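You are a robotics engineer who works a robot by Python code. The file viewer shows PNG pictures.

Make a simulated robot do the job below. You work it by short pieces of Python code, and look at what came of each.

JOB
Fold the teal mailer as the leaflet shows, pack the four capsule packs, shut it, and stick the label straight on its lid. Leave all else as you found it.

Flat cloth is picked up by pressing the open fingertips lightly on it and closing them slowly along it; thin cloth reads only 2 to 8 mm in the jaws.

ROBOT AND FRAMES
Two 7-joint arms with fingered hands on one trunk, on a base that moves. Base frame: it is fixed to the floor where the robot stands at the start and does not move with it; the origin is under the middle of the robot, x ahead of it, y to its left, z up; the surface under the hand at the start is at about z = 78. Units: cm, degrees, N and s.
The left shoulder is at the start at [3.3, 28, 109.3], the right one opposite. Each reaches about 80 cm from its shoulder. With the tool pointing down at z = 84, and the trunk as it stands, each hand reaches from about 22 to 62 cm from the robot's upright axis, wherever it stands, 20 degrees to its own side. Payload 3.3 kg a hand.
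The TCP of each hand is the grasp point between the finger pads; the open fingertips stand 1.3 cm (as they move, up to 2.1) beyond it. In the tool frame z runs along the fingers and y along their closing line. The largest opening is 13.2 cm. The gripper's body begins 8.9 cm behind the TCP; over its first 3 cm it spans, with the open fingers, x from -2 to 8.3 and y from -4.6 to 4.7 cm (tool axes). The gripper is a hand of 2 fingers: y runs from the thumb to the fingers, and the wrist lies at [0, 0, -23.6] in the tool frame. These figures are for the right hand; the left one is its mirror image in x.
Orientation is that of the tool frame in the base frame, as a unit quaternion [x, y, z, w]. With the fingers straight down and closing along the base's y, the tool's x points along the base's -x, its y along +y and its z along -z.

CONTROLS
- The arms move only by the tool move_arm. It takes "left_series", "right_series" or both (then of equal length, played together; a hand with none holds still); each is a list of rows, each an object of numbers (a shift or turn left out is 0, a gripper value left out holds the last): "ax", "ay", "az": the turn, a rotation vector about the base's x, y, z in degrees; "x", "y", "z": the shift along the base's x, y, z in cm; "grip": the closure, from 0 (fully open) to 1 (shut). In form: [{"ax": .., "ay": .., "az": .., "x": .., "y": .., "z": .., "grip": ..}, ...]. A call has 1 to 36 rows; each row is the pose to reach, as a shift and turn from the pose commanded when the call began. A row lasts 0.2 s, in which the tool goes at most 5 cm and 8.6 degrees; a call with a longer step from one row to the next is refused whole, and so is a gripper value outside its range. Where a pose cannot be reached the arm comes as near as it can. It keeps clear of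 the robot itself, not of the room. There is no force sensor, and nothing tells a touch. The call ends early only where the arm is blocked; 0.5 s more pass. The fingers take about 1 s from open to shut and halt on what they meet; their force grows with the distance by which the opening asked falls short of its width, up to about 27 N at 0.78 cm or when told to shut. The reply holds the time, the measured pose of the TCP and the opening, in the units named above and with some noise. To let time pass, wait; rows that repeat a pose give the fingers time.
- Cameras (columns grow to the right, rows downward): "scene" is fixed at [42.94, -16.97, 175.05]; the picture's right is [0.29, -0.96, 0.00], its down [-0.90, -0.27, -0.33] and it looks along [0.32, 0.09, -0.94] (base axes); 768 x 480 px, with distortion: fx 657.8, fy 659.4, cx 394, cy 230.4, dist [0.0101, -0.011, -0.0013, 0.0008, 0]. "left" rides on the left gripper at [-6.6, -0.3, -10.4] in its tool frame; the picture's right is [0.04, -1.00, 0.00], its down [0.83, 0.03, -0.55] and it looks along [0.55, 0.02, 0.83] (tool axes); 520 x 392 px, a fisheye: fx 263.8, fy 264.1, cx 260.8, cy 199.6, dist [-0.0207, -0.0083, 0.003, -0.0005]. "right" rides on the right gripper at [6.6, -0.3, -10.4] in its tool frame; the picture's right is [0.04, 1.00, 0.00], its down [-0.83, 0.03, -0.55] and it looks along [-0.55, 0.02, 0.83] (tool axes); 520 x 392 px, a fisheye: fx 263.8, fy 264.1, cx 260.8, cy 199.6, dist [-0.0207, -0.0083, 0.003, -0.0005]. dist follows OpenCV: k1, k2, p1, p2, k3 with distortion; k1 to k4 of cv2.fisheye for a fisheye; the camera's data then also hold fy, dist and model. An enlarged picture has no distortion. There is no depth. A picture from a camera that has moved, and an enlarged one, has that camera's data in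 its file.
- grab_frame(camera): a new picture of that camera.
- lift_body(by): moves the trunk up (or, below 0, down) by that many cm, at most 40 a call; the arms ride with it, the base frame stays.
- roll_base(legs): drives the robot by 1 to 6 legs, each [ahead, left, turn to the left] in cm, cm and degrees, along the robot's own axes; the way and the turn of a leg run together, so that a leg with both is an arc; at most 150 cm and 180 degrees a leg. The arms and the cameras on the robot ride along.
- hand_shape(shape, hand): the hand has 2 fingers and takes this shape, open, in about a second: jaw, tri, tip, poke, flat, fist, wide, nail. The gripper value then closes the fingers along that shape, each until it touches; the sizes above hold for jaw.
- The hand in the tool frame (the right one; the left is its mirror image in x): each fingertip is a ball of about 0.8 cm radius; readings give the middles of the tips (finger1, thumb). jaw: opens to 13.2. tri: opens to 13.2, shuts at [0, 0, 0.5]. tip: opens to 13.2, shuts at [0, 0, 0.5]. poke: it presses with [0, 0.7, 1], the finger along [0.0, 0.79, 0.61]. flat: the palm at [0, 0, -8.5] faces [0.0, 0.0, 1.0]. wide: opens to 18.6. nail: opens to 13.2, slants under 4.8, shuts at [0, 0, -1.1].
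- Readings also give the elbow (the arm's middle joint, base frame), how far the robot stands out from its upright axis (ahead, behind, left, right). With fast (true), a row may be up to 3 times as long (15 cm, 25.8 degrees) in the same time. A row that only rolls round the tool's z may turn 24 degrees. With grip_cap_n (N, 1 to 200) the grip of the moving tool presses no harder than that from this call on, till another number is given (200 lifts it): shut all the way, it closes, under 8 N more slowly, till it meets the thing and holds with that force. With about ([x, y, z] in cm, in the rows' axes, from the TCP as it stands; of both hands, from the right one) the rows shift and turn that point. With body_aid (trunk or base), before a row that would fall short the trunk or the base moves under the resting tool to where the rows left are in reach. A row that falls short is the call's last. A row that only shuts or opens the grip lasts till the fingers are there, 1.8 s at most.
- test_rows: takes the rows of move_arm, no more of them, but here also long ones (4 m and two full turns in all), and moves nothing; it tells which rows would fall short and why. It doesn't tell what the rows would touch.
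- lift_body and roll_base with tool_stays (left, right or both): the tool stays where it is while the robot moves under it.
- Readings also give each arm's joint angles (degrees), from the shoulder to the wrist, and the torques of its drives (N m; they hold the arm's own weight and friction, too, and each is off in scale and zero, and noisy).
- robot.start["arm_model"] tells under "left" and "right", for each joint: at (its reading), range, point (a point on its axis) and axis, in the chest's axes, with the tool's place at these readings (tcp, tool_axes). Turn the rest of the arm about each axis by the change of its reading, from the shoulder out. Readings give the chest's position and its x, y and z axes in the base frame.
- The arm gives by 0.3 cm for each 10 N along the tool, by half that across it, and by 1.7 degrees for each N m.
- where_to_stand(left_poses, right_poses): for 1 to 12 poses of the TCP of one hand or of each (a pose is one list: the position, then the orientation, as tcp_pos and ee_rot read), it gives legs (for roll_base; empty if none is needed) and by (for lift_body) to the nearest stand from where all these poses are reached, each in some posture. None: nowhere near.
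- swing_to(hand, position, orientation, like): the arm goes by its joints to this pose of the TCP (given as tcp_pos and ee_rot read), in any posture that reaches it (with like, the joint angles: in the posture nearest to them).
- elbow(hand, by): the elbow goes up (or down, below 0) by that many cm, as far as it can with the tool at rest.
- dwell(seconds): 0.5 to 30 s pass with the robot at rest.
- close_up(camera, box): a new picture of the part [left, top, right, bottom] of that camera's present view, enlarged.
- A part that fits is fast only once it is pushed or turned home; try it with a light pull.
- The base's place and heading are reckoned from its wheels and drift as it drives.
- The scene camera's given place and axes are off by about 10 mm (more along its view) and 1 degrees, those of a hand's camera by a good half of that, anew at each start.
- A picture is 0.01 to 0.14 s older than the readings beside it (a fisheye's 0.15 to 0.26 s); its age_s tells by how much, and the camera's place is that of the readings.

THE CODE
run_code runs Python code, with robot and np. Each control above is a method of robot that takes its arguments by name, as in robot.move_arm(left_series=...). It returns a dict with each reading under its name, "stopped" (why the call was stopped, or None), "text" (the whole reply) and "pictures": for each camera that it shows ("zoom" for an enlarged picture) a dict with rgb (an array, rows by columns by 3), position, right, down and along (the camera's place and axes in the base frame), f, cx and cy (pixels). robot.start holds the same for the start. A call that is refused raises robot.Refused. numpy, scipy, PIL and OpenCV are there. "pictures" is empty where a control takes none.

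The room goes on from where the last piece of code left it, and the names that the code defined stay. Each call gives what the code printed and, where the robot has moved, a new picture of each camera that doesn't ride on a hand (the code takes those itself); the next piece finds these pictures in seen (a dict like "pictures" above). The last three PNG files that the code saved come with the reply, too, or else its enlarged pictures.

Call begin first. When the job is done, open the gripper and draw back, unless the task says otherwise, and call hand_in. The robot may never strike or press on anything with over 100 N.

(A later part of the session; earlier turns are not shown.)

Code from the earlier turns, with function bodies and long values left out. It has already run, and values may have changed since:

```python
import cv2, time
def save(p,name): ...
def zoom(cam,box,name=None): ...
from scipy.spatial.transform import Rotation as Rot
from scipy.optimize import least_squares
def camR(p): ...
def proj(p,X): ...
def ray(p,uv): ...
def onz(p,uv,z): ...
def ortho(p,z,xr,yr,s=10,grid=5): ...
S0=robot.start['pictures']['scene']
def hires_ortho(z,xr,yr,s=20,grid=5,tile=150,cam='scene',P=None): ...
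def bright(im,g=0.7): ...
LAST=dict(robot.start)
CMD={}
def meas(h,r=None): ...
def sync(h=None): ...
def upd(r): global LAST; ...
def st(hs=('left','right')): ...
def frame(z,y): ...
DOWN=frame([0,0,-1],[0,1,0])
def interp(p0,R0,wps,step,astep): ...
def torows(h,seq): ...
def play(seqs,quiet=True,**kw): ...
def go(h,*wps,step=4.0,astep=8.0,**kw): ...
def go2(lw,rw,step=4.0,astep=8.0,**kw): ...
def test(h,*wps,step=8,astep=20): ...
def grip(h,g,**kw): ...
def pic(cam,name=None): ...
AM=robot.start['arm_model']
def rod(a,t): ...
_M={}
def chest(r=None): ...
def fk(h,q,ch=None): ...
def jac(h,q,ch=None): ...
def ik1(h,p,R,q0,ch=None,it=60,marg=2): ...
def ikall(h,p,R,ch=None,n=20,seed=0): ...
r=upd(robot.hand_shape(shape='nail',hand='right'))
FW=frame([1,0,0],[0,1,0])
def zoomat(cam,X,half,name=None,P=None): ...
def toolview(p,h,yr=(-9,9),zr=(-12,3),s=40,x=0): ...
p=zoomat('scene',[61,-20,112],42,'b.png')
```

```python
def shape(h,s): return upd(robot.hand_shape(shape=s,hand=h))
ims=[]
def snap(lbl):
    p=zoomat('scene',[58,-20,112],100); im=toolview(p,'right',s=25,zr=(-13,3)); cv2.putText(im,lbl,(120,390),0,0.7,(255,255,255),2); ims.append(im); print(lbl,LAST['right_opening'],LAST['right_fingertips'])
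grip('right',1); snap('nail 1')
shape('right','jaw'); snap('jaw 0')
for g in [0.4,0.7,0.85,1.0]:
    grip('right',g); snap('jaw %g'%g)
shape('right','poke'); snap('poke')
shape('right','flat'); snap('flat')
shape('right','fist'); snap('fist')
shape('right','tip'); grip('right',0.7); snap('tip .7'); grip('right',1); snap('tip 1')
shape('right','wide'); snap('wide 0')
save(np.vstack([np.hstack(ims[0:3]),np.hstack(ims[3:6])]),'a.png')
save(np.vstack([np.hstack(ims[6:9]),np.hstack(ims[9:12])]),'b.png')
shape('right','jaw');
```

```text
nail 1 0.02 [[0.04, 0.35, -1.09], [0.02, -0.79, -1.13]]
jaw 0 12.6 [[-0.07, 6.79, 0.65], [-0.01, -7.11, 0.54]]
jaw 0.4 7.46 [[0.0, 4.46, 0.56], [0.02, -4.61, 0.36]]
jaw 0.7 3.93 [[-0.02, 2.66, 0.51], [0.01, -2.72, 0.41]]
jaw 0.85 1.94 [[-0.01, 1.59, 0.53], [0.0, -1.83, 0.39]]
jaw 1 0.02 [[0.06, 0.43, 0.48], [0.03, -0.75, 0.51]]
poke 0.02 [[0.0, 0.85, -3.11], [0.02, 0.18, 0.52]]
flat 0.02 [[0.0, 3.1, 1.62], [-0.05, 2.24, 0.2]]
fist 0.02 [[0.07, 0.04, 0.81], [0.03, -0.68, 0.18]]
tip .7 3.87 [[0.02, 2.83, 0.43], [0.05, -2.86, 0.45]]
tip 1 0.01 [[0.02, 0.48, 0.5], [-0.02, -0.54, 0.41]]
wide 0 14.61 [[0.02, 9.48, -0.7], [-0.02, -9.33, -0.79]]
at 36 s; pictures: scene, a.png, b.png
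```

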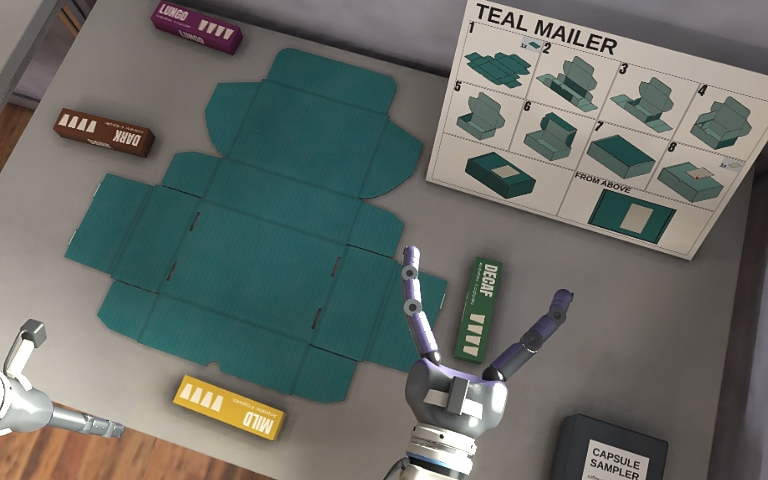

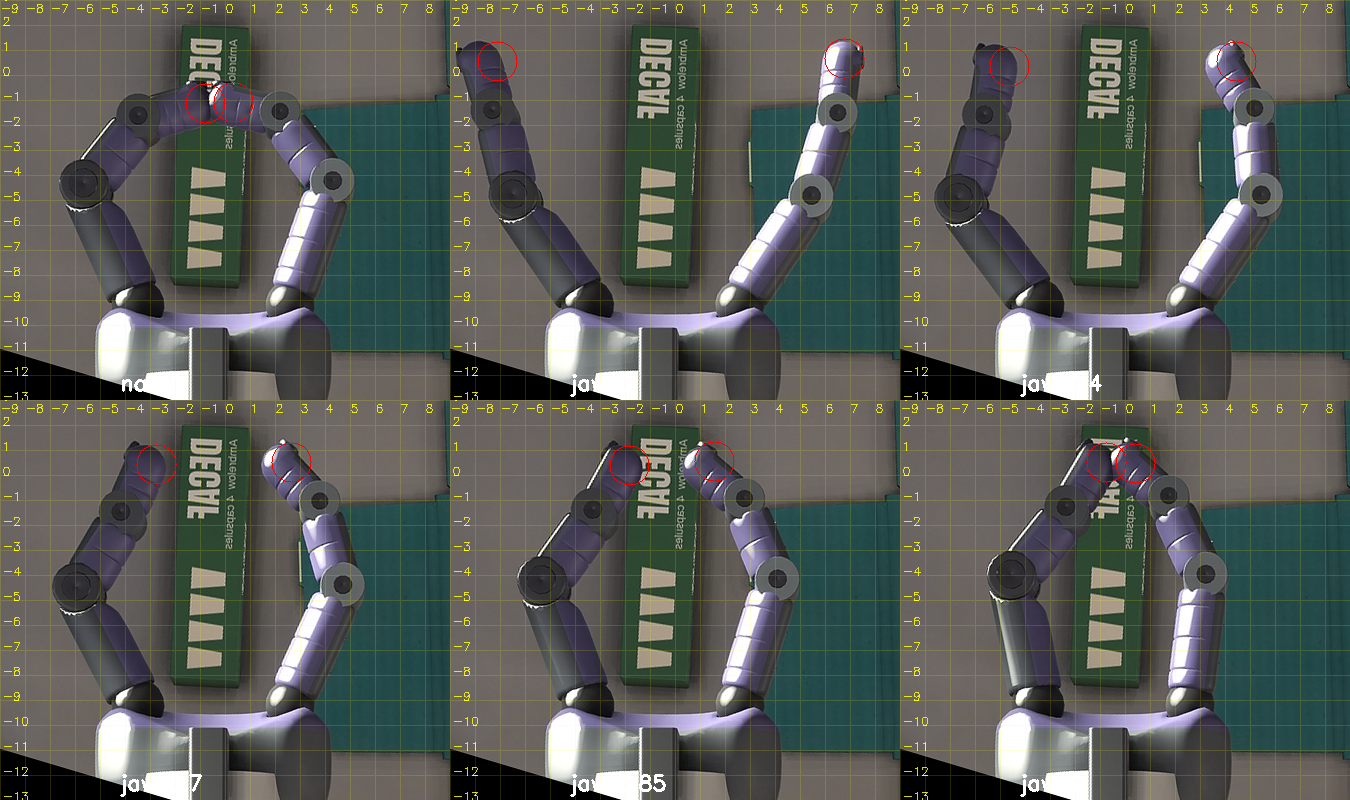

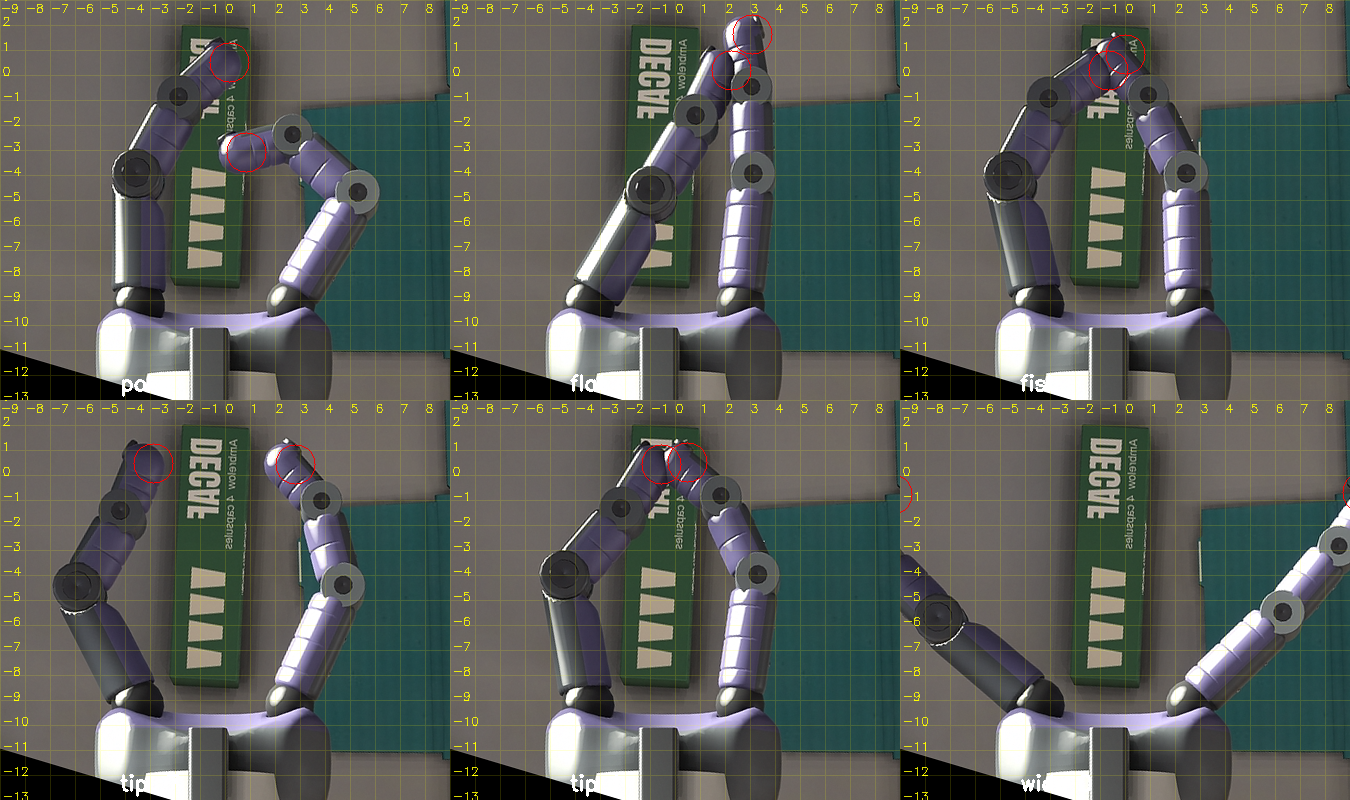

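```python
go('right',([45,-25,100],frame([0.4,0,-1],[0,1,0])))
L1=pic('left')
go('left',([37,34,96],DOWN)); L2=pic('left')
up=lambda p,k=2: cv2.resize(p['rgb'],None,fx=k,fy=k,interpolation=cv2.INTER_CUBIC)
save(up(L1),'a.png'); save(up(L2),'b.png'); st()
```

```text
left p [36.68 33.95 96.17] err [-0.32 -0.05  0.17] rerr [ 0.    0.23 -0.11] z [-0.  0. -1.] y [ 0.  1. -0.] open 13.17 q [148.8, 40.5, -131.0, 108.7, -77.3, 36.8, -122.6]
right p [ 44.72 -24.97 100.04] err [-0.28  0.03  0.04] rerr [-0.02  0.01  0.11] z [ 0.37  0.   -0.93] y [-0.  1. -0.] open 13.17 q [144.8, 32.4, -116.5, 110.9, -72.0, 19.1, 75.8]
at 40 s; pictures: scene, a.png, b.png
```

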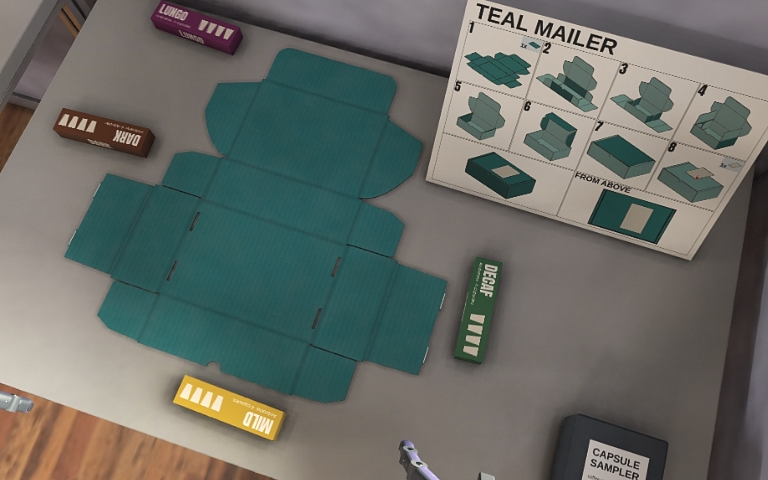

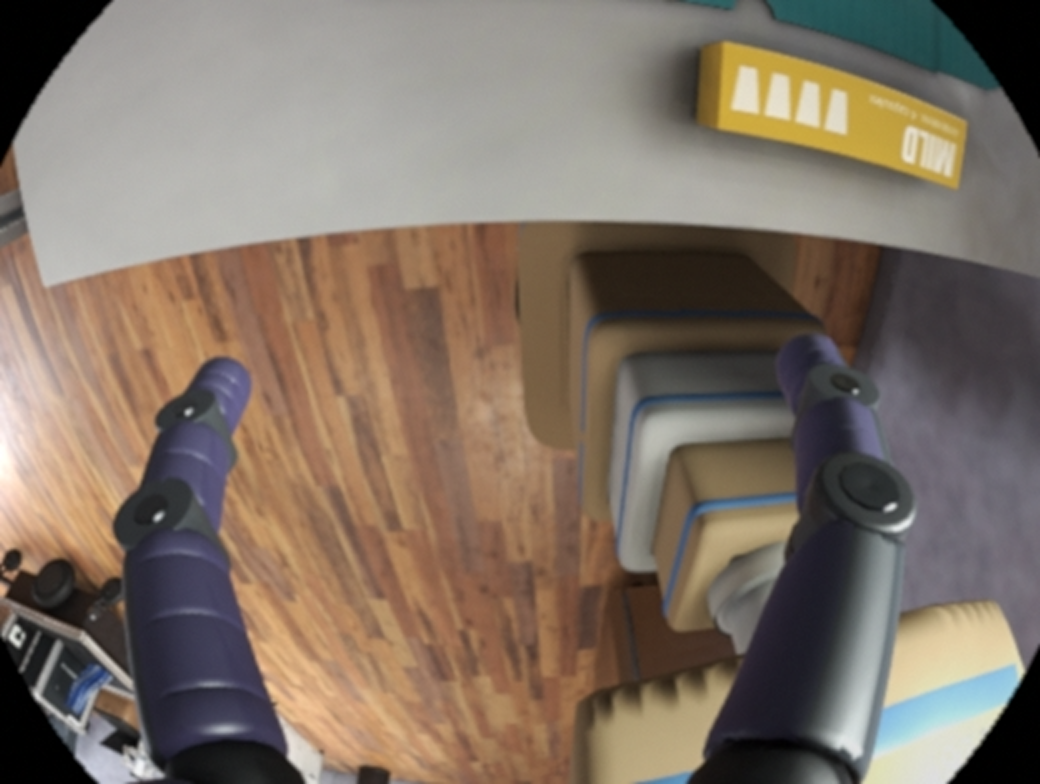

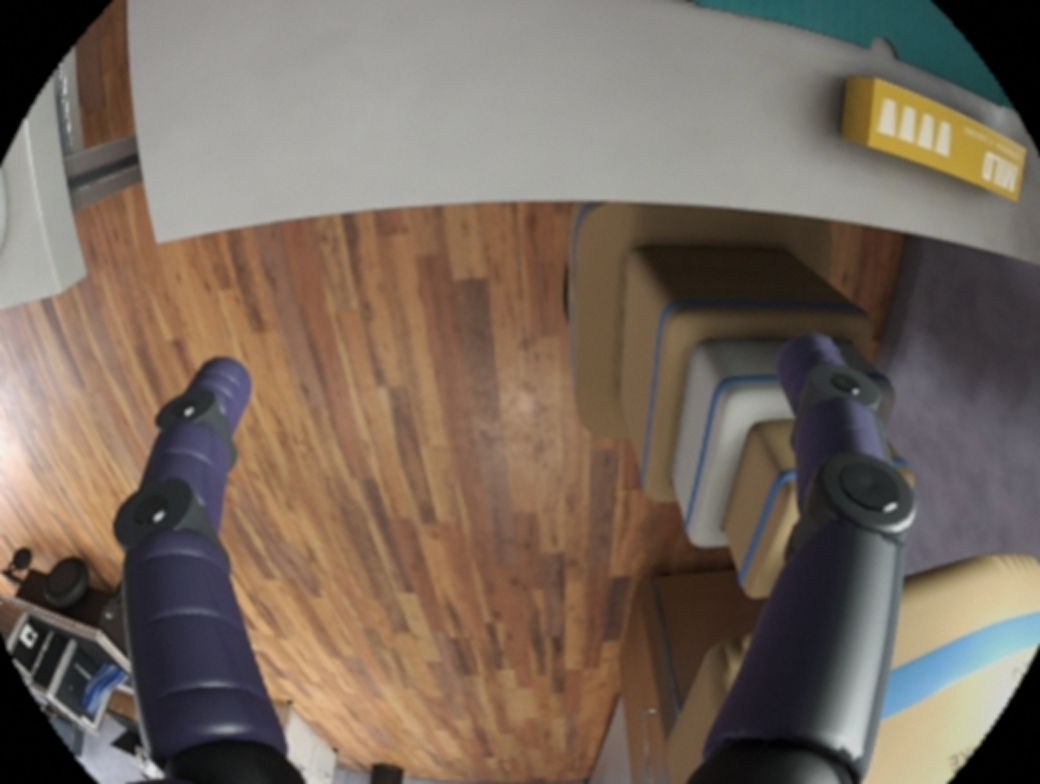

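```python
def tri(obs):
    A=np.zeros((3,3)); b=np.zeros(3); L=[]
    for p,uv in obs:
        v=ray(p,uv)[0]; M=np.eye(3)-np.outer(v,v); A+=M; b+=M@p['position']; L.append((M,p['position']))
    X=np.linalg.solve(A,b); return X,max(np.linalg.norm(M@(X-c)) for M,c in L)
for n,a,b in [('seg1 top',(594,319),(668,307)),('seg2 top',(640,403),(722,383)),('seg3 top',(697,509),(783,477)),('table corner',(45,287),(158,243)),('seg1 bottom',(578,257),(635,250)),('mild',(722,42),(876,78))]:
    print(n,tri([(L1,np.array(a)/2),(L2,np.array(b)/2)]))
print(onz(L2,[[79,121.5],[200,104],[300,101],[450,117]],78))
print(onz(L2,[[290,102]],18), onz(L2,[[290,102]],25))
```

```text
seg1 top (array([15.89, 15.74, 44.87]), np.float64(0.13849301657758903))
seg2 top (array([12.82, 12.45, 58.9 ]), np.float64(0.10703914907465674))
seg3 top (array([ 9.36,  8.9 , 71.24]), np.float64(0.09517014671747273))
table corner (array([37.75, 57.86, 78.23]), np.float64(0.10247803987464597))
seg1 bottom (array([15.78, 15.33, 20.25]), np.float64(0.12143183456987912))
mild (array([46.05, 15.65, 82.54]), np.float64(0.048465816977879855))
[[37.6  58.06 78.  ]
 [37.22 40.71 78.  ]
 [37.   29.65 78.  ]
 [36.43  8.66 78.  ]]
[23.38 24.65 18.  ] [24.95 25.36 25.  ]
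at 40 s; pictures: none, as the robot has not moved
```

```python
t0=time.time()
cp,C=chest()
def reachmap(h,R,z,dz,xs,ys):
    ch=(cp+[0,0,dz],C); out=[]
    for x in xs:
        row=''
        for y in ys:
            s=ikall(h,[x,y,z],R,ch,n=5)
            row+=' %3d'%s[0][0] if s else '   .'
        out.append('%3d:'%x+row)
    return out
xs=[70,60,50,40,30]; ys=[15,5,-5,-15,-25,-35]
for name,R in [('down y',DOWN),('down x',frame([0,0,-1],[1,0,0])),('in45',frame([0,1,-1],[1,0,0])),('fw45',frame([1,0,-1],[0,-1,0]))]:
    print(name,ys)
    ms=[reachmap('right',R,79,dz,xs,ys) for dz in (-8,0,10)]
    for r_ in zip(*ms): print('   |  '.join(r_))
print(time.time()-t0)
```

```text
down y [15, 5, -5, -15, -25, -35]
 70:   .   .   .   .   .   .   |   70:   .   .   .   .   .   .   |   70:   .   .   .   .   .   .
 60:   .   .   .   .   .   .   |   60:   .   .   .   .   .   .   |   60:   .   .   .   .   .   .
 50:   .   .   .  16  15  10   |   50:   .   .   .  16  15  11   |   50:   .   .   4  13  13  10
 40:   .   .  17  18  16  12   |   40:   .   .  16  23  21  15   |   40:   .   .  12  20  17  13
 30:   .   2  20  17  10   7   |   30:   .   2  18  19  11  13   |   30:   .   .  15  22  17  12
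down x [15, 5, -5, -15, -25, -35]
 70:   .   .   .   .   .   .   |   70:   .   .   .   .   .   .   |   70:   .   .   .   .   .   .
 60:   .   .   .   .   .   .   |   60:   .   .   .   .   .   .   |   60:   .   .   .   .   .   .
 50:   .   .   .   5   6   6   |   50:   .   .   .  12  14  15   |   50:   .   .   .  18  22  19
 40:   .   .   .   2   9   7   |   40:   .   .   2   2  10  16   |   40:   .   .   2   4  14  18
 30:   .   .   .   .   .   5   |   30:   .   .   .   .   .  12   |   30:   .   .   .   .   2  14
in45 [15, 5, -5, -15, -25, -35]
 70:   .   .   .   .   .   .   |   70:   .   .   .   .   .   .   |   70:   .   .   .   .   .   .
 60:   .   .   .   .   .   .   |   60:   .   .   .   .   .   .   |   60:   .   .   .   .   .   .
 50:   3  22  26  26  18   7   |   50:   2  26  30  36  30  13   |   50:   .  16  35  40  30   .
 40:   2   2   7  17  32  21   |   40:   8  10  16  25  36  27   |   40:  17  21  27  34  33  27
 30:   .   .   .   8  18  15   |   30:   3   3   8  17  24  18   |   30:  10  16  24  29  22  14
fw45 [15, 5, -5, -15, -25, -35]
 70:   .   .   .   2   2   2   |   70:   .   .   .   2   2   2   |   70:   .   .   .   .   2   2
 60:   .   2   2   2   2   2   |   60:   .   2   2   2   2   2   |   60:   .   .   2   2   2   2
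 50:   .   9   9   8   5   2   |   50:   .   2   2   2   2   2   |   50:   .   2   2   2   2   2
 40:   .   .   2   3   .   .   |   40:   .   .   .   5   2   5   |   40:   .   2   2   2  19  20
 30:   .   .   .   .   .   .   |   30:   .   .   .   .   .   .   |   30:   .   .   2   2   6   8
40.202046394348145
at 40 s; pictures: none, as the robot has not moved
```

```python
def Rz(a): return Rot.from_euler('z',a,degrees=True)
def Rx(a): return Rot.from_euler('x',a,degrees=True)
def Ry(a): return Rot.from_euler('y',a,degrees=True)
def mavg(n=3):
    acc={h:[] for h in CMD}
    for i in range(n):
        upd(robot.dwell(seconds=0.5))
        for h in CMD: acc[h].append(meas(h))
    return {h:(np.mean([a[0] for a in acc[h]],0),Rot.concatenate([a[1] for a in acc[h]]).mean()) for h in CMD}
CAL=[]
def calshot(h):
    m=mavg(2)[h]; X=m[0]+m[1].apply([0,0,-3]); d=np.linalg.norm(X-S0['position'])
    p=zoomat('scene',X,int(10.5*658/d)); CAL.append(dict(h=h,P=m[0],R=m[1],pic=p,tips=np.array(LAST[h+'_fingertips'])))
    return toolview(p,h,s=25,zr=(-9,3))
ims=[]
poses=[([62,-20,112],FW),([68,-35,98],Rz(-10)*Ry(15)*FW),([68,-5,97],Rz(25)*Ry(15)*FW),([55,8,96],Rz(60)*Ry(15)*FW),([58,0,118],Rz(50)*FW),([72,-20,120],Rz(10)*FW)]
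for P_,R_ in poses:
    t=test('right',(P_,R_)); print(t.split('\n')[0])
    if t.startswith('every'):
        go('right',(P_,R_)); ims.append(calshot('right'))
while len(ims)<6: ims.append(ims[0]*0)
save(np.vstack([np.hstack(ims[0:3]),np.hstack(ims[3:6])]),'a.png')
go('right',([45,-25,100],frame([0.4,0,-1],[0,1,0])));
```

```text
every row is in reach
every row is in reach
every row is in reach
every row is in reach
every row is in reach
every row is in reach
at 60 s; pictures: scene, a.png
```

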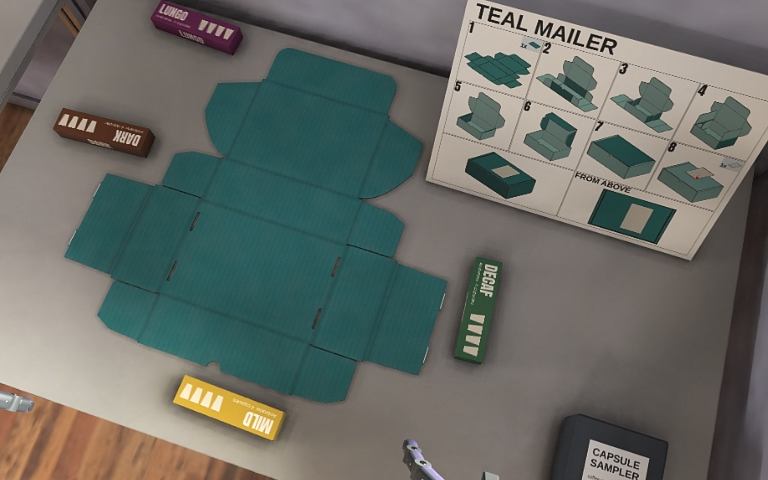

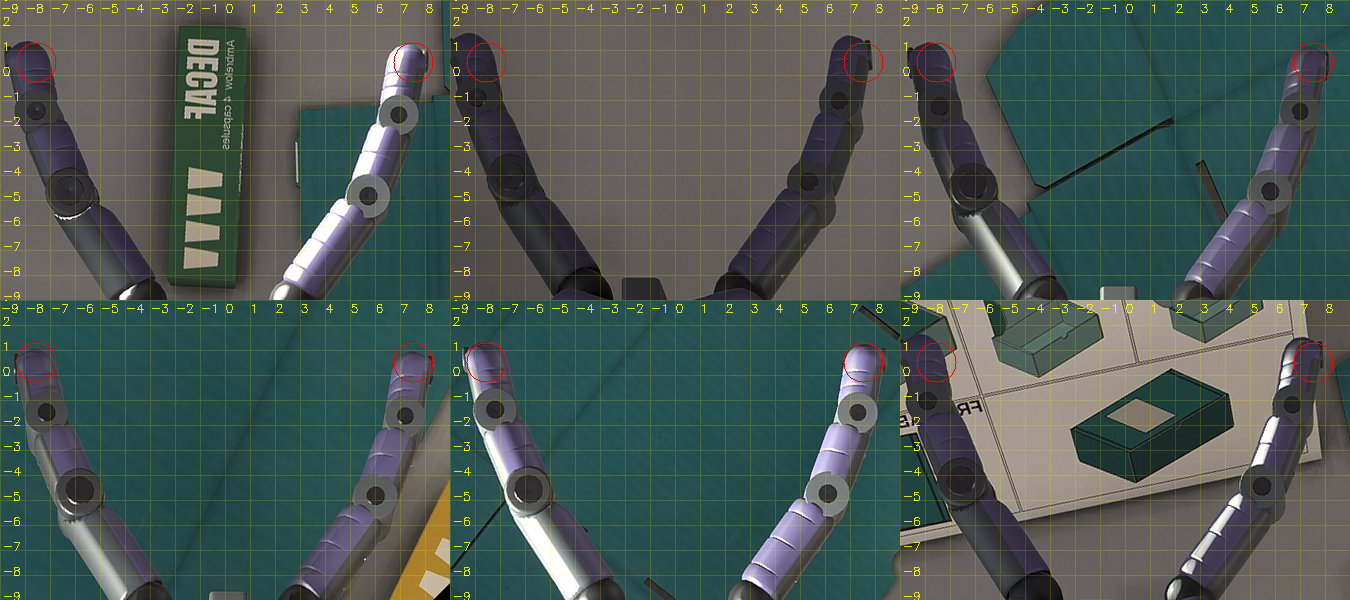

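```python
ims=[]
poses=[([62,25,98],Rz(-20)*Ry(20)*FW),([74,30,89],Ry(20)*FW),([62,20,86],Rz(-30)*Ry(20)*FW),([58,0,86],Rz(-60)*Ry(20)*FW),([68,5,100],Rz(-40)*Ry(10)*FW),([66,30,110],Rz(-10)*Ry(10)*FW)]
go('right',([40,-35,98],frame([0.3,0,-1],[0,1,0])))
for P_,R_ in poses:
    t=test('left',(P_,R_)); print(t.split('\n')[0])
    if t.startswith('every'):
        go('left',(P_,R_)); ims.append(calshot('left'))
while len(ims)<6: ims.append(ims[0]*0)
save(np.vstack([np.hstack(ims[0:3]),np.hstack(ims[3:6])]),'a.png')
```

```text
every row is in reach
every row is in reach
every row is in reach
every row is in reach
every row is in reach
every row is in reach
at 79 s; pictures: scene, a.png
```

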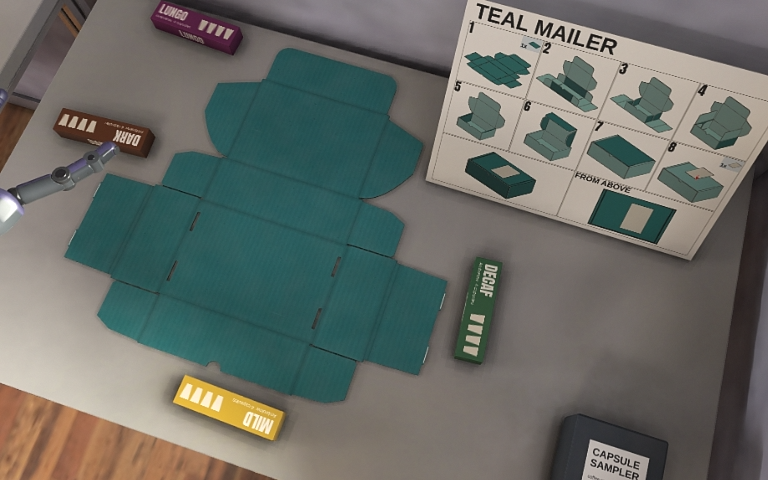

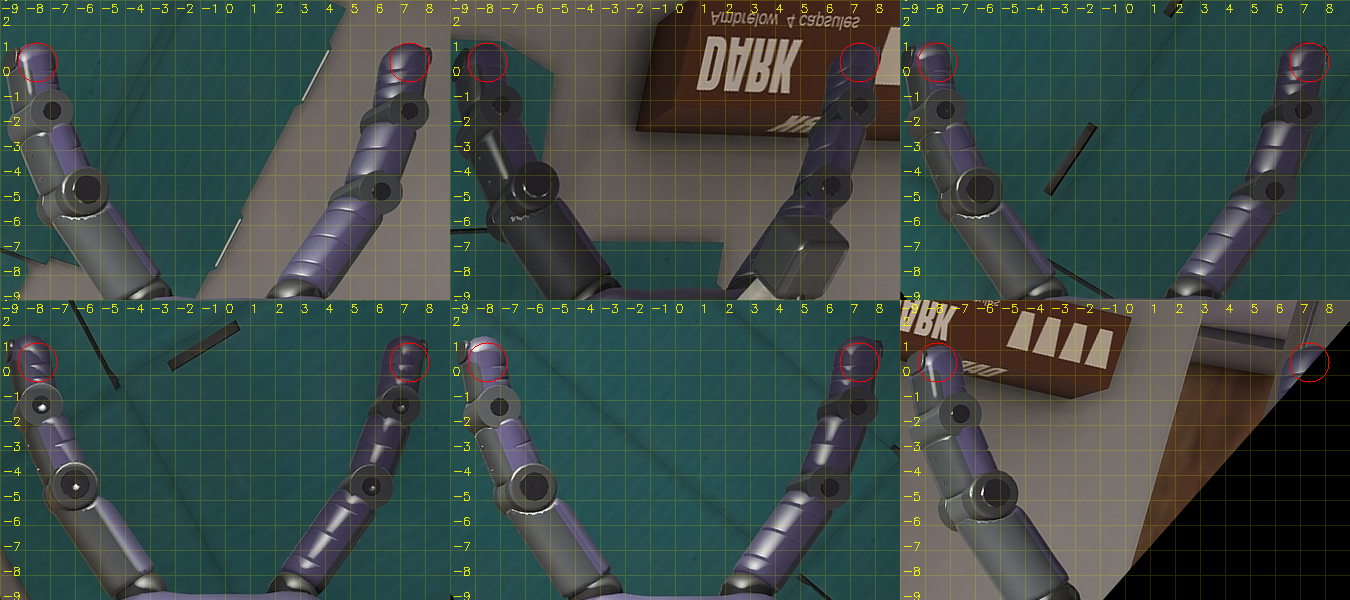

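```python
D=[[(36,111),(69,188),(399,115),(368,196)],[(477,97),(510,172),(839,100),(808,181)],[(939,106),(972,184),(1300,111),(1270,191)],
[(46,412),(79,489),(405,415),(375,495)],[(495,410),(528,487),(858,412),(828,493)],[(928,400),(961,479),(1292,404),(1262,486)],
[(52,110),(87,188),(409,111),(381,191)],[(501,104),(536,182),(859,105),(831,186)],[(945,110),(980,188),(1303,110),(1275,191)],
[(41,407),(75,485),(400,407),(372,487)],[(499,407),(533,485),(858,407),(830,487)],[(960,413),(995,491)]]
OBS=[]
for c,d in zip(CAL,D):
    for j,(u,v) in enumerate(d):
        t=np.array([0,(u%450)/25-9,3-(v%300)/25]); W=c['R'].apply(t)+c['P']
        OBS.append((c,j,(W-c['pic']['position'])/np.linalg.norm(W-c['pic']['position'])))
def res(x):
    dR=Rot.from_rotvec(np.radians(x[3:6])); pos=S0['position']+x[:3]; out=[]
    for c,j,v in OBS:
        t=x[6:18].reshape(4,3)[j].copy()
        if c['h']=='left': t[1]+=x[18+j//2]
        W=c['R'].apply(t)+c['P']-pos; v2=dR.apply(v); out+=list((W-v2*(W@v2))/0.05)
    out+=list(x[:3]/1.0)+list(x[3:6]/1.0)+list((x[6:18:3]+1)/0.3)+list(x[18:20]/0.05)
    return np.array(out)
x0=np.r_[np.zeros(6),[-1,-7.3,-1.5,-1,-6,-4.6,-1,7,-1.5,-1,5.8,-4.7],0,0]
s=least_squares(res,x0); print(s.x[:6]); print(s.x[6:18].reshape(4,3),s.x[18:]); e=s.fun[:len(OBS)*3].reshape(-1,3)*0.05; print('rms',np.sqrt((e**2).sum(1).mean()))
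cov=np.linalg.inv(s.jac.T@s.jac); print(np.sqrt(np.diag(cov))[:9])
print(np.linalg.norm(e,axis=1))
DOTS=s.x[6:18].reshape(4,3); SC=s.x[:6].copy()
```

```text
[ 0.17 -0.08 -0.85  0.39 -0.04 -0.05]
[[-0.71 -7.04 -1.63]
 [-0.81 -5.72 -4.71]
 [-0.61  7.1  -1.62]
 [-0.7   5.93 -4.83]] [-0.08 -0.04]
rms 0.08845112188100666
[0.09 0.06 0.08 0.04 0.07 0.03 0.09 0.03 0.04]
[0.09 0.06 0.18 0.15 0.09 0.14 0.06 0.03 0.04 0.01 0.07 0.06 0.04 0.05 0.06 0.08 0.07 0.09 0.08 0.08 0.17 0.16 0.17 0.15 0.03 0.01 0.04 0.06 0.03 0.08 0.05
 0.02 0.05 0.03 0.04 0.02 0.09 0.1  0.08 0.03 0.07 0.07 0.1  0.15 0.09 0.09]
at 79 s; pictures: none, as the robot has not moved
```

```python
DRIFT=np.zeros(3)  # dx,dy,dyaw: world -> reckoned frame
HC={'left':np.zeros(6),'right':np.zeros(6)}
def fixp(p,cam):
    p=dict(p); p['raw']={k:np.array(p[k]) for k in ['position','right','down','along']}; p['cam']=cam
    if cam=='scene':
        dR=Rz(DRIFT[2])*Rot.from_rotvec(np.radians(SC[3:6])); c0=np.array([55,10,0.])
        p['position']=Rz(DRIFT[2]).apply(p['position']+SC[:3]-c0)+c0+[DRIFT[0],DRIFT[1],0]
        for k in ['right','down','along']: p[k]=dR.apply(np.array(p[k]))
    else:
        R=camR(p); x=HC[cam]; p['position']=p['position']+R@x[:3]; R=R@Rot.from_rotvec(np.radians(x[3:6])).as_matrix()
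        p['right'],p['down'],p['along']=R.T
    return p
def pic(cam,name=None):
    p=fixp(robot.grab_frame(camera=cam)['pictures'][cam],cam)
    if name: save(p,name)
    return p
def zoom(cam,box,name=None):
    p=fixp(robot.close_up(camera=cam,box=[int(b) for b in box])['pictures']['zoom'],cam)
    if name: save(p,name)
    return p
def gridon(im,xr,yr,s,grid):
    ov=im.copy()
    for x in np.arange(np.ceil(xr[0]/grid)*grid,xr[1],grid):
        r_=int(round((xr[1]-x)*s)); cv2.line(ov,(0,r_),(im.shape[1],r_),(255,255,0),1); cv2.putText(im,'%g'%x,(2,r_-2),0,0.45,(255,255,0),1)
    for y in np.arange(np.ceil(yr[0]/grid)*grid,yr[1],grid):
        c_=int(round((yr[1]-y)*s)); cv2.line(ov,(c_,0),(c_,im.shape[0]),(255,255,0),1); cv2.putText(im,'%g'%y,(c_+2,12),0,0.45,(255,255,0),1)
    return cv2.addWeighted(im,0.85,ov,0.15,0)
def hires_ortho(z,xr,yr,s=20,grid=5,tile=150,cam='scene',g=0.7):
    P=pic(cam)
    xs=np.arange(xr[1],xr[0],-1/s); ys=np.arange(yr[1],yr[0],-1/s)
    X,Y=np.meshgrid(xs,ys,indexing='ij'); W=np.stack([X,Y,np.full_like(X,z)],-1)
    uv=proj(P,W); H_,W_=P['rgb'].shape[:2]
    out=cv2.remap(P['rgb'],uv[...,0].astype(np.float32),uv[...,1].astype(np.float32),cv2.INTER_CUBIC)
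    tw,th=(int(tile*1.6) if cam=='scene' else tile),tile
    u0,u1=max(0,uv[...,0].min()),min(W_,uv[...,0].max()); v0,v1=max(0,uv[...,1].min()),min(H_,uv[...,1].max())
    for u in np.arange(u0,u1,tw-12):
        for v in np.arange(v0,v1,th-12):
            l=int(min(u,W_-tw)); t=int(min(v,H_-th))
            m=(uv[...,0]>=l)&(uv[...,0]<l+tw)&(uv[...,1]>=t)&(uv[...,1]<t+th)
            if m.sum()<50: continue
            p=zoom(cam,[l,t,l+tw,t+th])
            q=proj(p,W).astype(np.float32); h,w=p['rgb'].shape[:2]
            m=(q[...,0]>=3)&(q[...,0]<w-3)&(q[...,1]>=3)&(q[...,1]<h-3)
            im=cv2.remap(p['rgb'],q[...,0],q[...,1],cv2.INTER_LINEAR); out[m]=im[m]
    out=bright(out,g)
    return gridon(out,xr,yr,s,grid) if grid else out
go('left',([45,42,100],Ry(60)*FW))
O1=hires_ortho(78.2,(45,105),(-20,44),s=20,grid=0); save(gridon(O1.copy(),(45,105),(-20,44),20,5),'a.png')
a=hires_ortho(82.2,(39,50),(-4,19),s=40,grid=1,tile=100)
b=hires_ortho(82.2,(55,76),(-28,-16),s=40,grid=1,tile=100)
save(a,'b.png'); save(b,'c.png')
```

```text
at 81 s; pictures: scene, a.png, b.png, c.png
```

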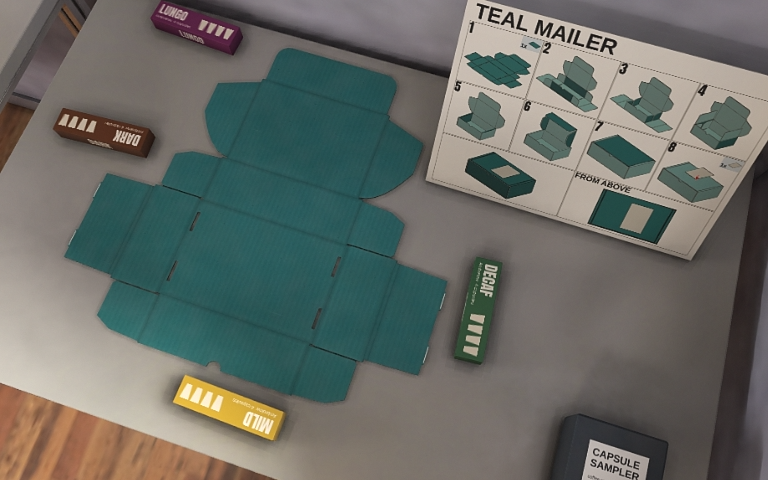

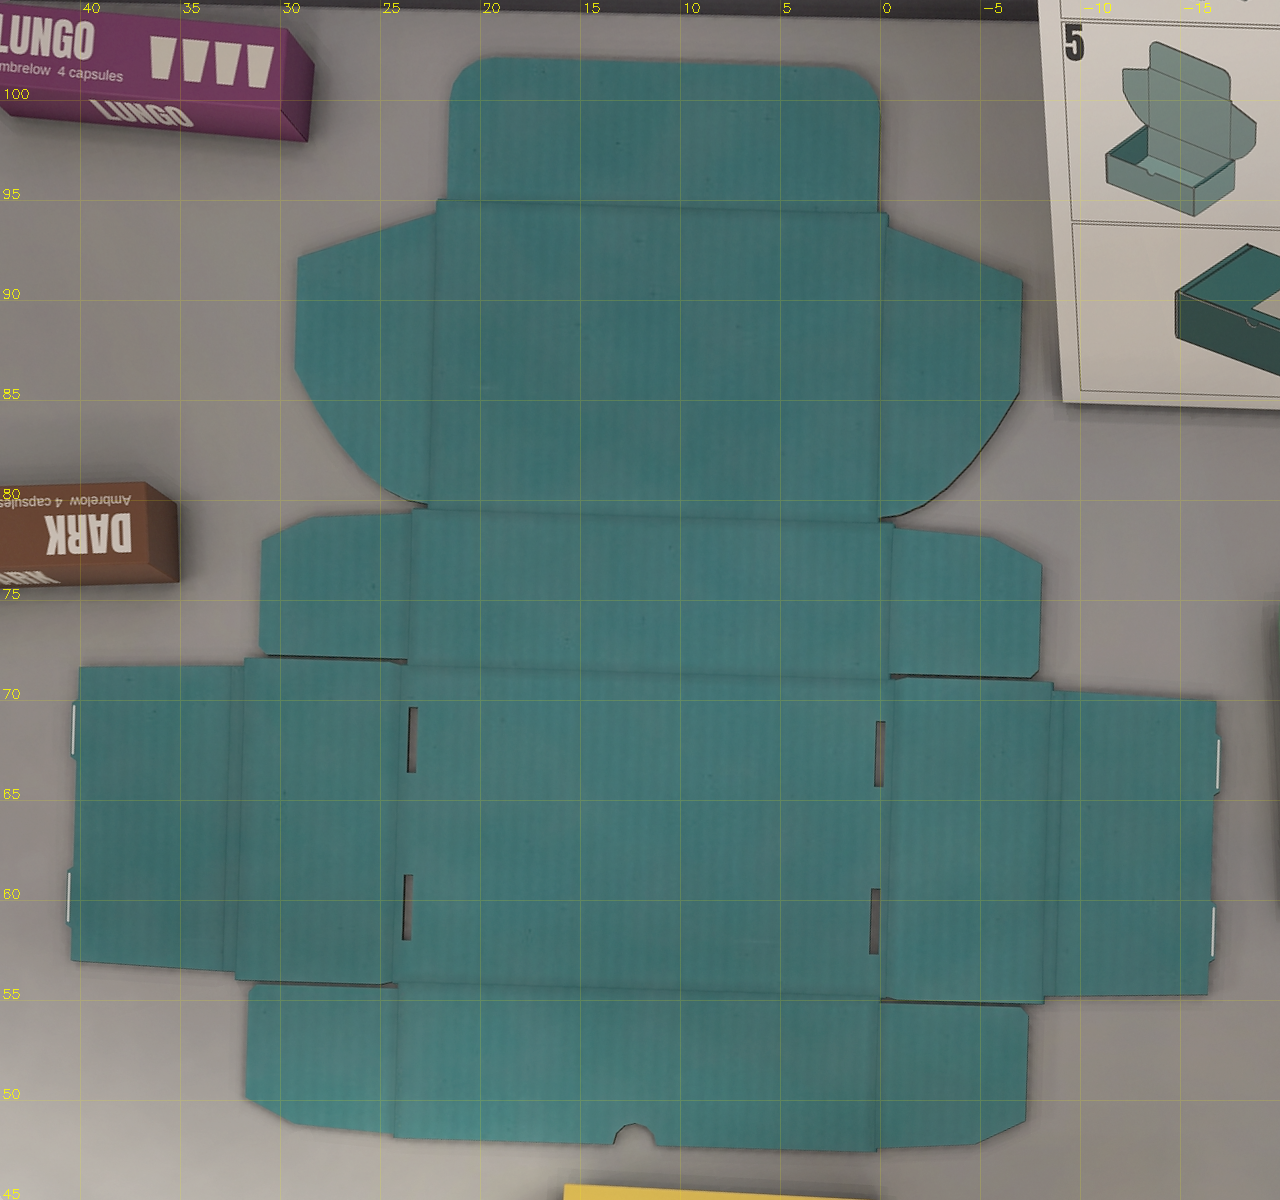

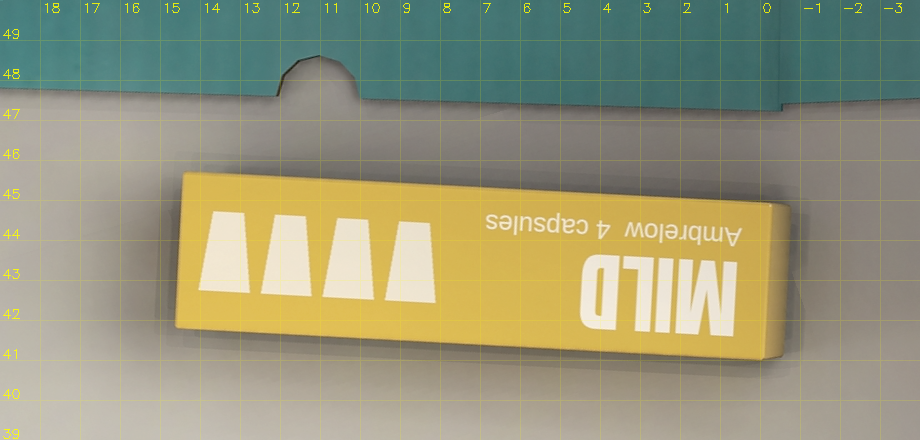

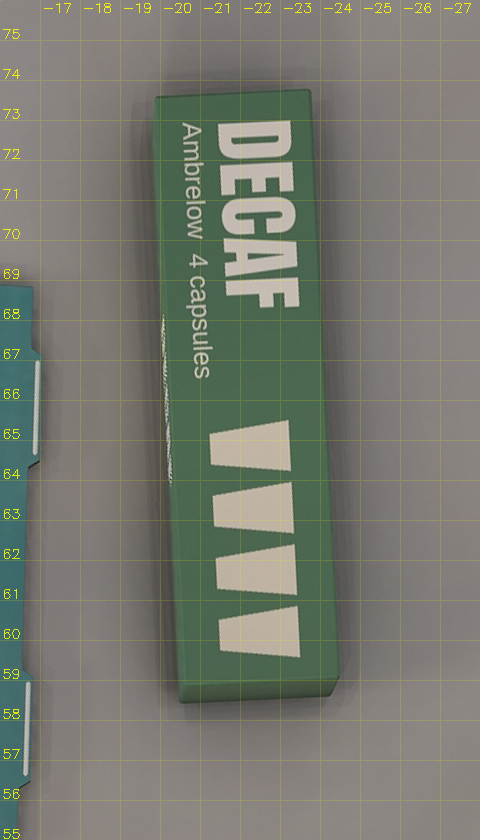

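```python
px=lambda c,r: np.array([105-r/20,44-c/20])
sl=np.array([px(412,740),px(407,907),px(880,754),px(874,921)]); c0=sl.mean(0)
d=px(71,960)+px(80,667)-px(1208,994)-px(1216,702); yaw=np.degrees(np.arctan2(-d[0],d[1])); print(c0,yaw)
Rm=Rz(yaw).as_matrix()[:2,:2]
for n,pts in dict(front=[(393,1137),(877,1151),(398,982),(881,997)],earFL=[(246,1099),(294,1124),(249,990),(394,1133),(390,988)],earFR=[(1025,1121),(975,1144),(1029,1014),(1021,1007)],sideL=[(235,980),(245,658),(222,970),(232,667),(71,960),(80,667),(67,925),(72,704),(392,984),(402,660)],sideR=[(1044,1004),(1053,683),(1056,995),(1064,692),(1208,994),(1216,702),(1214,958),(1220,738),(888,998),(897,678)],back=[(413,509),(893,524),(408,664),(889,679),(262,541),(312,517),(259,648),(1042,565),(990,537)],lid=[(437,199),(889,213),(428,505),(880,518),(298,257),(295,368),(436,213),(1023,281),(1019,393),(357,469),(400,496),(322,420)],tuck=[(495,57),(835,67),(449,100),(880,115),(447,199),(879,212)],slots=[(412,707),(411,773),(880,721),(879,787),(408,740),(417,740)]).items():
    print(n,[tuple(np.round(Rm.T@(px(*p)-c0),2).tolist()) for p in pts])
```

```text
[63.47 11.84] -1.7387571891286553
front [(-15.7, 12.04), (-15.66, -12.17), (-7.94, 12.03), (-7.96, -12.13)]
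earFL [(-14.02, 19.45), (-15.2, 17.01), (-8.57, 19.46), (-15.5, 12.0), (-8.26, 12.42)]
earFR [(-13.94, -19.52), (-15.16, -17.06), (-8.59, -19.56), (-8.25, -19.15)]
sideL [(-8.09, 20.18), (8.02, 20.17), (-7.61, 20.84), (7.55, 20.8), (-7.34, 28.4), (7.32, 28.4), (-5.6, 28.66), (5.46, 28.74), (-8.05, 12.32), (8.16, 12.32)]
sideR [(-8.06, -20.29), (7.99, -20.25), (-7.6, -20.88), (7.56, -20.82), (-7.31, -28.47), (7.29, -28.43), (-5.51, -28.72), (5.5, -28.68), (-8.0, -12.49), (8.01, -12.45)]
back [(15.72, 11.99), (15.7, -12.02), (7.96, 12.01), (7.94, -12.05), (13.89, 19.49), (15.17, 17.03), (8.54, 19.48), (13.87, -19.53), (15.19, -16.88)]
lid [(31.25, 11.27), (31.23, -11.35), (15.94, 11.25), (15.98, -11.36), (28.14, 18.12), (22.59, 18.11), (30.55, 11.29), (28.04, -18.15), (22.43, -18.12), (17.63, 14.85), (16.35, 12.66), (20.03, 16.68)]
tuck [(38.43, 8.58), (38.45, -8.42), (36.21, 10.82), (36.12, -10.75), (31.26, 10.77), (31.27, -10.84)]
slots [(5.82, 11.74), (2.52, 11.69), (5.83, -11.67), (2.53, -11.72), (4.17, 11.89), (4.18, 11.44)]
at 81 s; pictures: none, as the robot has not moved
```

```python
def tilt(az,t,ydir):
    # tool leans: points toward azimuth az, t degrees from straight down; ydir=+1: tool y is to the left of the azimuth, -1: to the right
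    a=np.radians(az); z=np.array([np.cos(a)*np.sin(np.radians(t)),np.sin(a)*np.sin(np.radians(t)),-np.cos(np.radians(t))])
    return frame(z,ydir*np.array([-np.sin(a),np.cos(a),0]))
def settle(*hs,n=2,tol=0.07):
    for h in hs: TGT[h]=CMD[h]
    for i in range(n):
        m=mavg(1); seq={}
        for h in hs:
            e=TGT[h][0]-m[h][0]
            if np.linalg.norm(e)>tol and np.linalg.norm(e)<1: seq[h]=[(CMD[h][0]+e,CMD[h][1],None)]
        if not seq: break
        play(seq)
        for h in seq: CMD[h]=TGT[h]
TGT={}
Rg=tilt(87,35,-1); Pg=np.array([43.35,7.1,80.1])-Rg.apply([0,0,0.5])
Rp=tilt(0,35,-1); Pp=np.array([63,-31.5,80.2])-Rp.apply([0,0,0.5])
t=test('right',(Pg+[0,-3,9],Rg),(Pg,),(Pg+[0,0,10],),(Pp+[0,0,10],Rp),(Pp,)); print(t)
go('right',(Pg+[0,-2,8],Rg,0.5)); settle('right'); st()
pic('right','a.png');
```

```text
right hand would fall short: row 12, 13, 14, 15, 16 (row 12: joint 5, 7 at its end (1 is at the shoulder); short by 7.2 cm and 16.0 degrees; another posture of the arm reaches the last pose; with body_aid the robot looks for a place from which the rows are in reach)
right fingertips at the last pose, as now bent (base frame): [[62.9, -39.1, 80.2], [62.9, -24.1, 80.2]]
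left p [44.73 42.09 99.85] err [-0.27  0.09 -0.15] rerr [-0.2  -0.02  0.3 ] z [ 0.5  -0.   -0.87] y [-0.01  1.   -0.  ] open 13.17 q [152.3, 62.8, -123.3, 112.1, -78.2, 8.7, -133.3]
right p [43.5   4.99 88.62] err [0.17 0.18 0.11] rerr [-0.08  0.16 -0.18] z [ 0.03  0.57 -0.82] y [ 1.   -0.06 -0.  ] open 6.58 q [99.0, 10.5, -86.1, 83.8, -60.8, 11.5, 171.5]
at 87 s; pictures: scene, a.png
```

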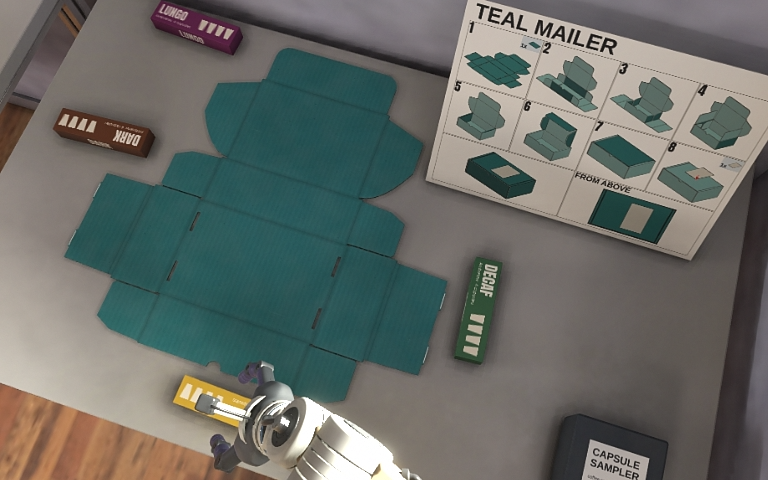

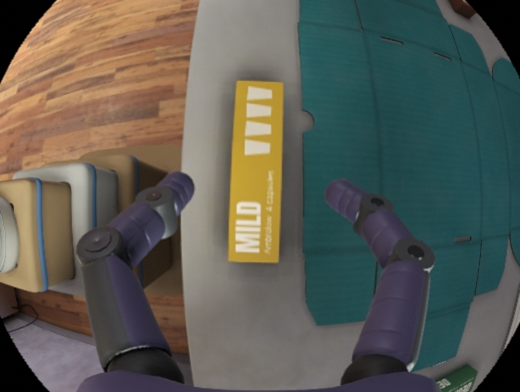

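```python
def roll(h,deg):
    p,R=CMD[h]; n=int(np.ceil(abs(deg)/20))
    play({h:[(p,R*Rz(deg*i/n),None) for i in range(1,n+1)]})
go('right',(CMD['right'][0]+[0,0,3],))
roll('right',-180); st(['right'])
Rg=tilt(87,33,1); Pg=np.array([43.35,7.1,80.1])-Rg.apply([0,0,0.5])
Rp=tilt(0,33,1); Pp=np.array([62,-31.5,80.2])-Rp.apply([0,0,0.5])
t=test('right',(Pg+[0,-2,8],Rg),(Pg,),(Pg+[0,0,10],),(Pp+[0,0,10],Rp),(Pp,)); print(t)
```

```text
right p [43.39  4.81 91.65] err [ 0.06 -0.    0.14] rerr [0.08 0.05 0.13] z [ 0.03  0.57 -0.82] y [-1.    0.05  0.  ] open 6.58 q [118.9, 8.9, -114.5, 88.5, -31.3, 25.4, 8.7]
every row is in reach
right fingertips at the last pose, as now bent (base frame): [[62.0, -27.3, 80.3], [62.0, -35.6, 80.3]]
at 90 s; pictures: scene
```

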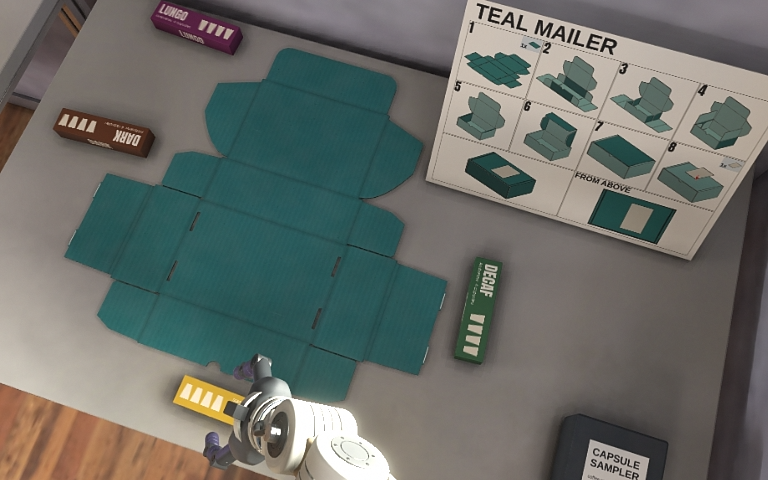

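```python
go('right',(Pg+[0,-1,4],Rg),(Pg,),step=2.5); settle('right',n=1)
grip('right',1,grip_cap_n=10); st(['right']); print(LAST['right_fingertips'])
go('right',(Pg+[0,0,9],),step=1.5); st(['right'])
pic('right','a.png');
```

```text
right p [43.34  6.6  80.59] err [ 0.   -0.23  0.07] rerr [0.22 0.49 0.19] z [ 0.02  0.55 -0.84] y [-1.    0.05  0.01] open 3.71 q [107.1, 1.7, -121.3, 82.4, -26.0, 17.6, 5.1]
[[0.12, 2.64, 0.51], [0.04, -2.5, 0.38]]
right p [43.48  6.69 89.74] err [ 0.14 -0.14  0.22] rerr [0.22 0.49 0.19] z [ 0.02  0.55 -0.84] y [-1.    0.05  0.01] open 3.63 q [117.4, 3.7, -114.9, 84.0, -32.3, 25.5, 9.3]
at 96 s; pictures: scene, a.png
```

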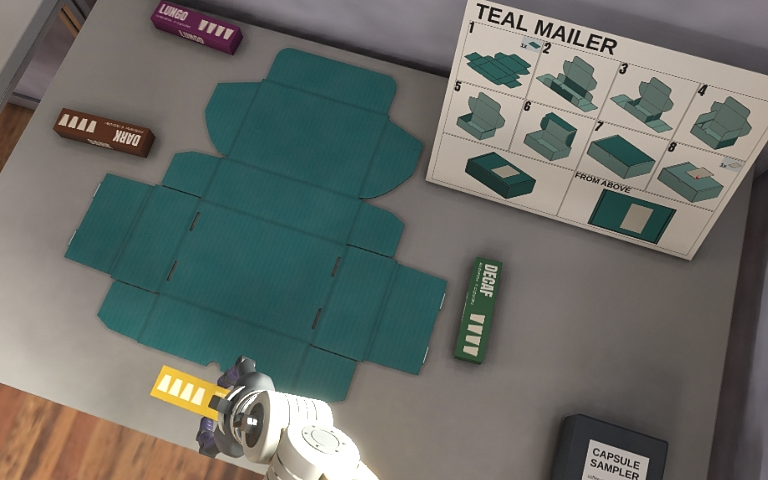

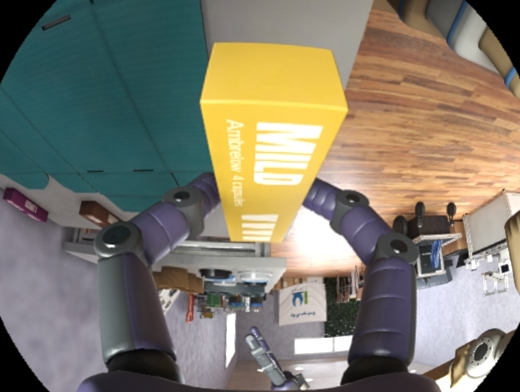

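```python
go('right',(Pp+[0,0,9],Rp)); go('right',(Pp+[0,0,1],),step=2); settle('right',n=1); go('right',(Pp+[0,0,-0.05],),step=0.5)
grip('right',0.55); go('right',(Pp+[-4,0,8],),([45,-25,96],),step=3); st(['right'])
pic('right','a.png');
```

```text
right p [ 45.17 -25.22  96.08] err [ 0.17 -0.22  0.08] rerr [-0.14 -0.35  0.08] z [ 0.55 -0.   -0.84] y [-0.  1. -0.] open 5.97 q [136.8, 38.1, -112.3, 127.0, -72.5, -3.5, 86.8]
at 106 s; pictures: scene, a.png
```

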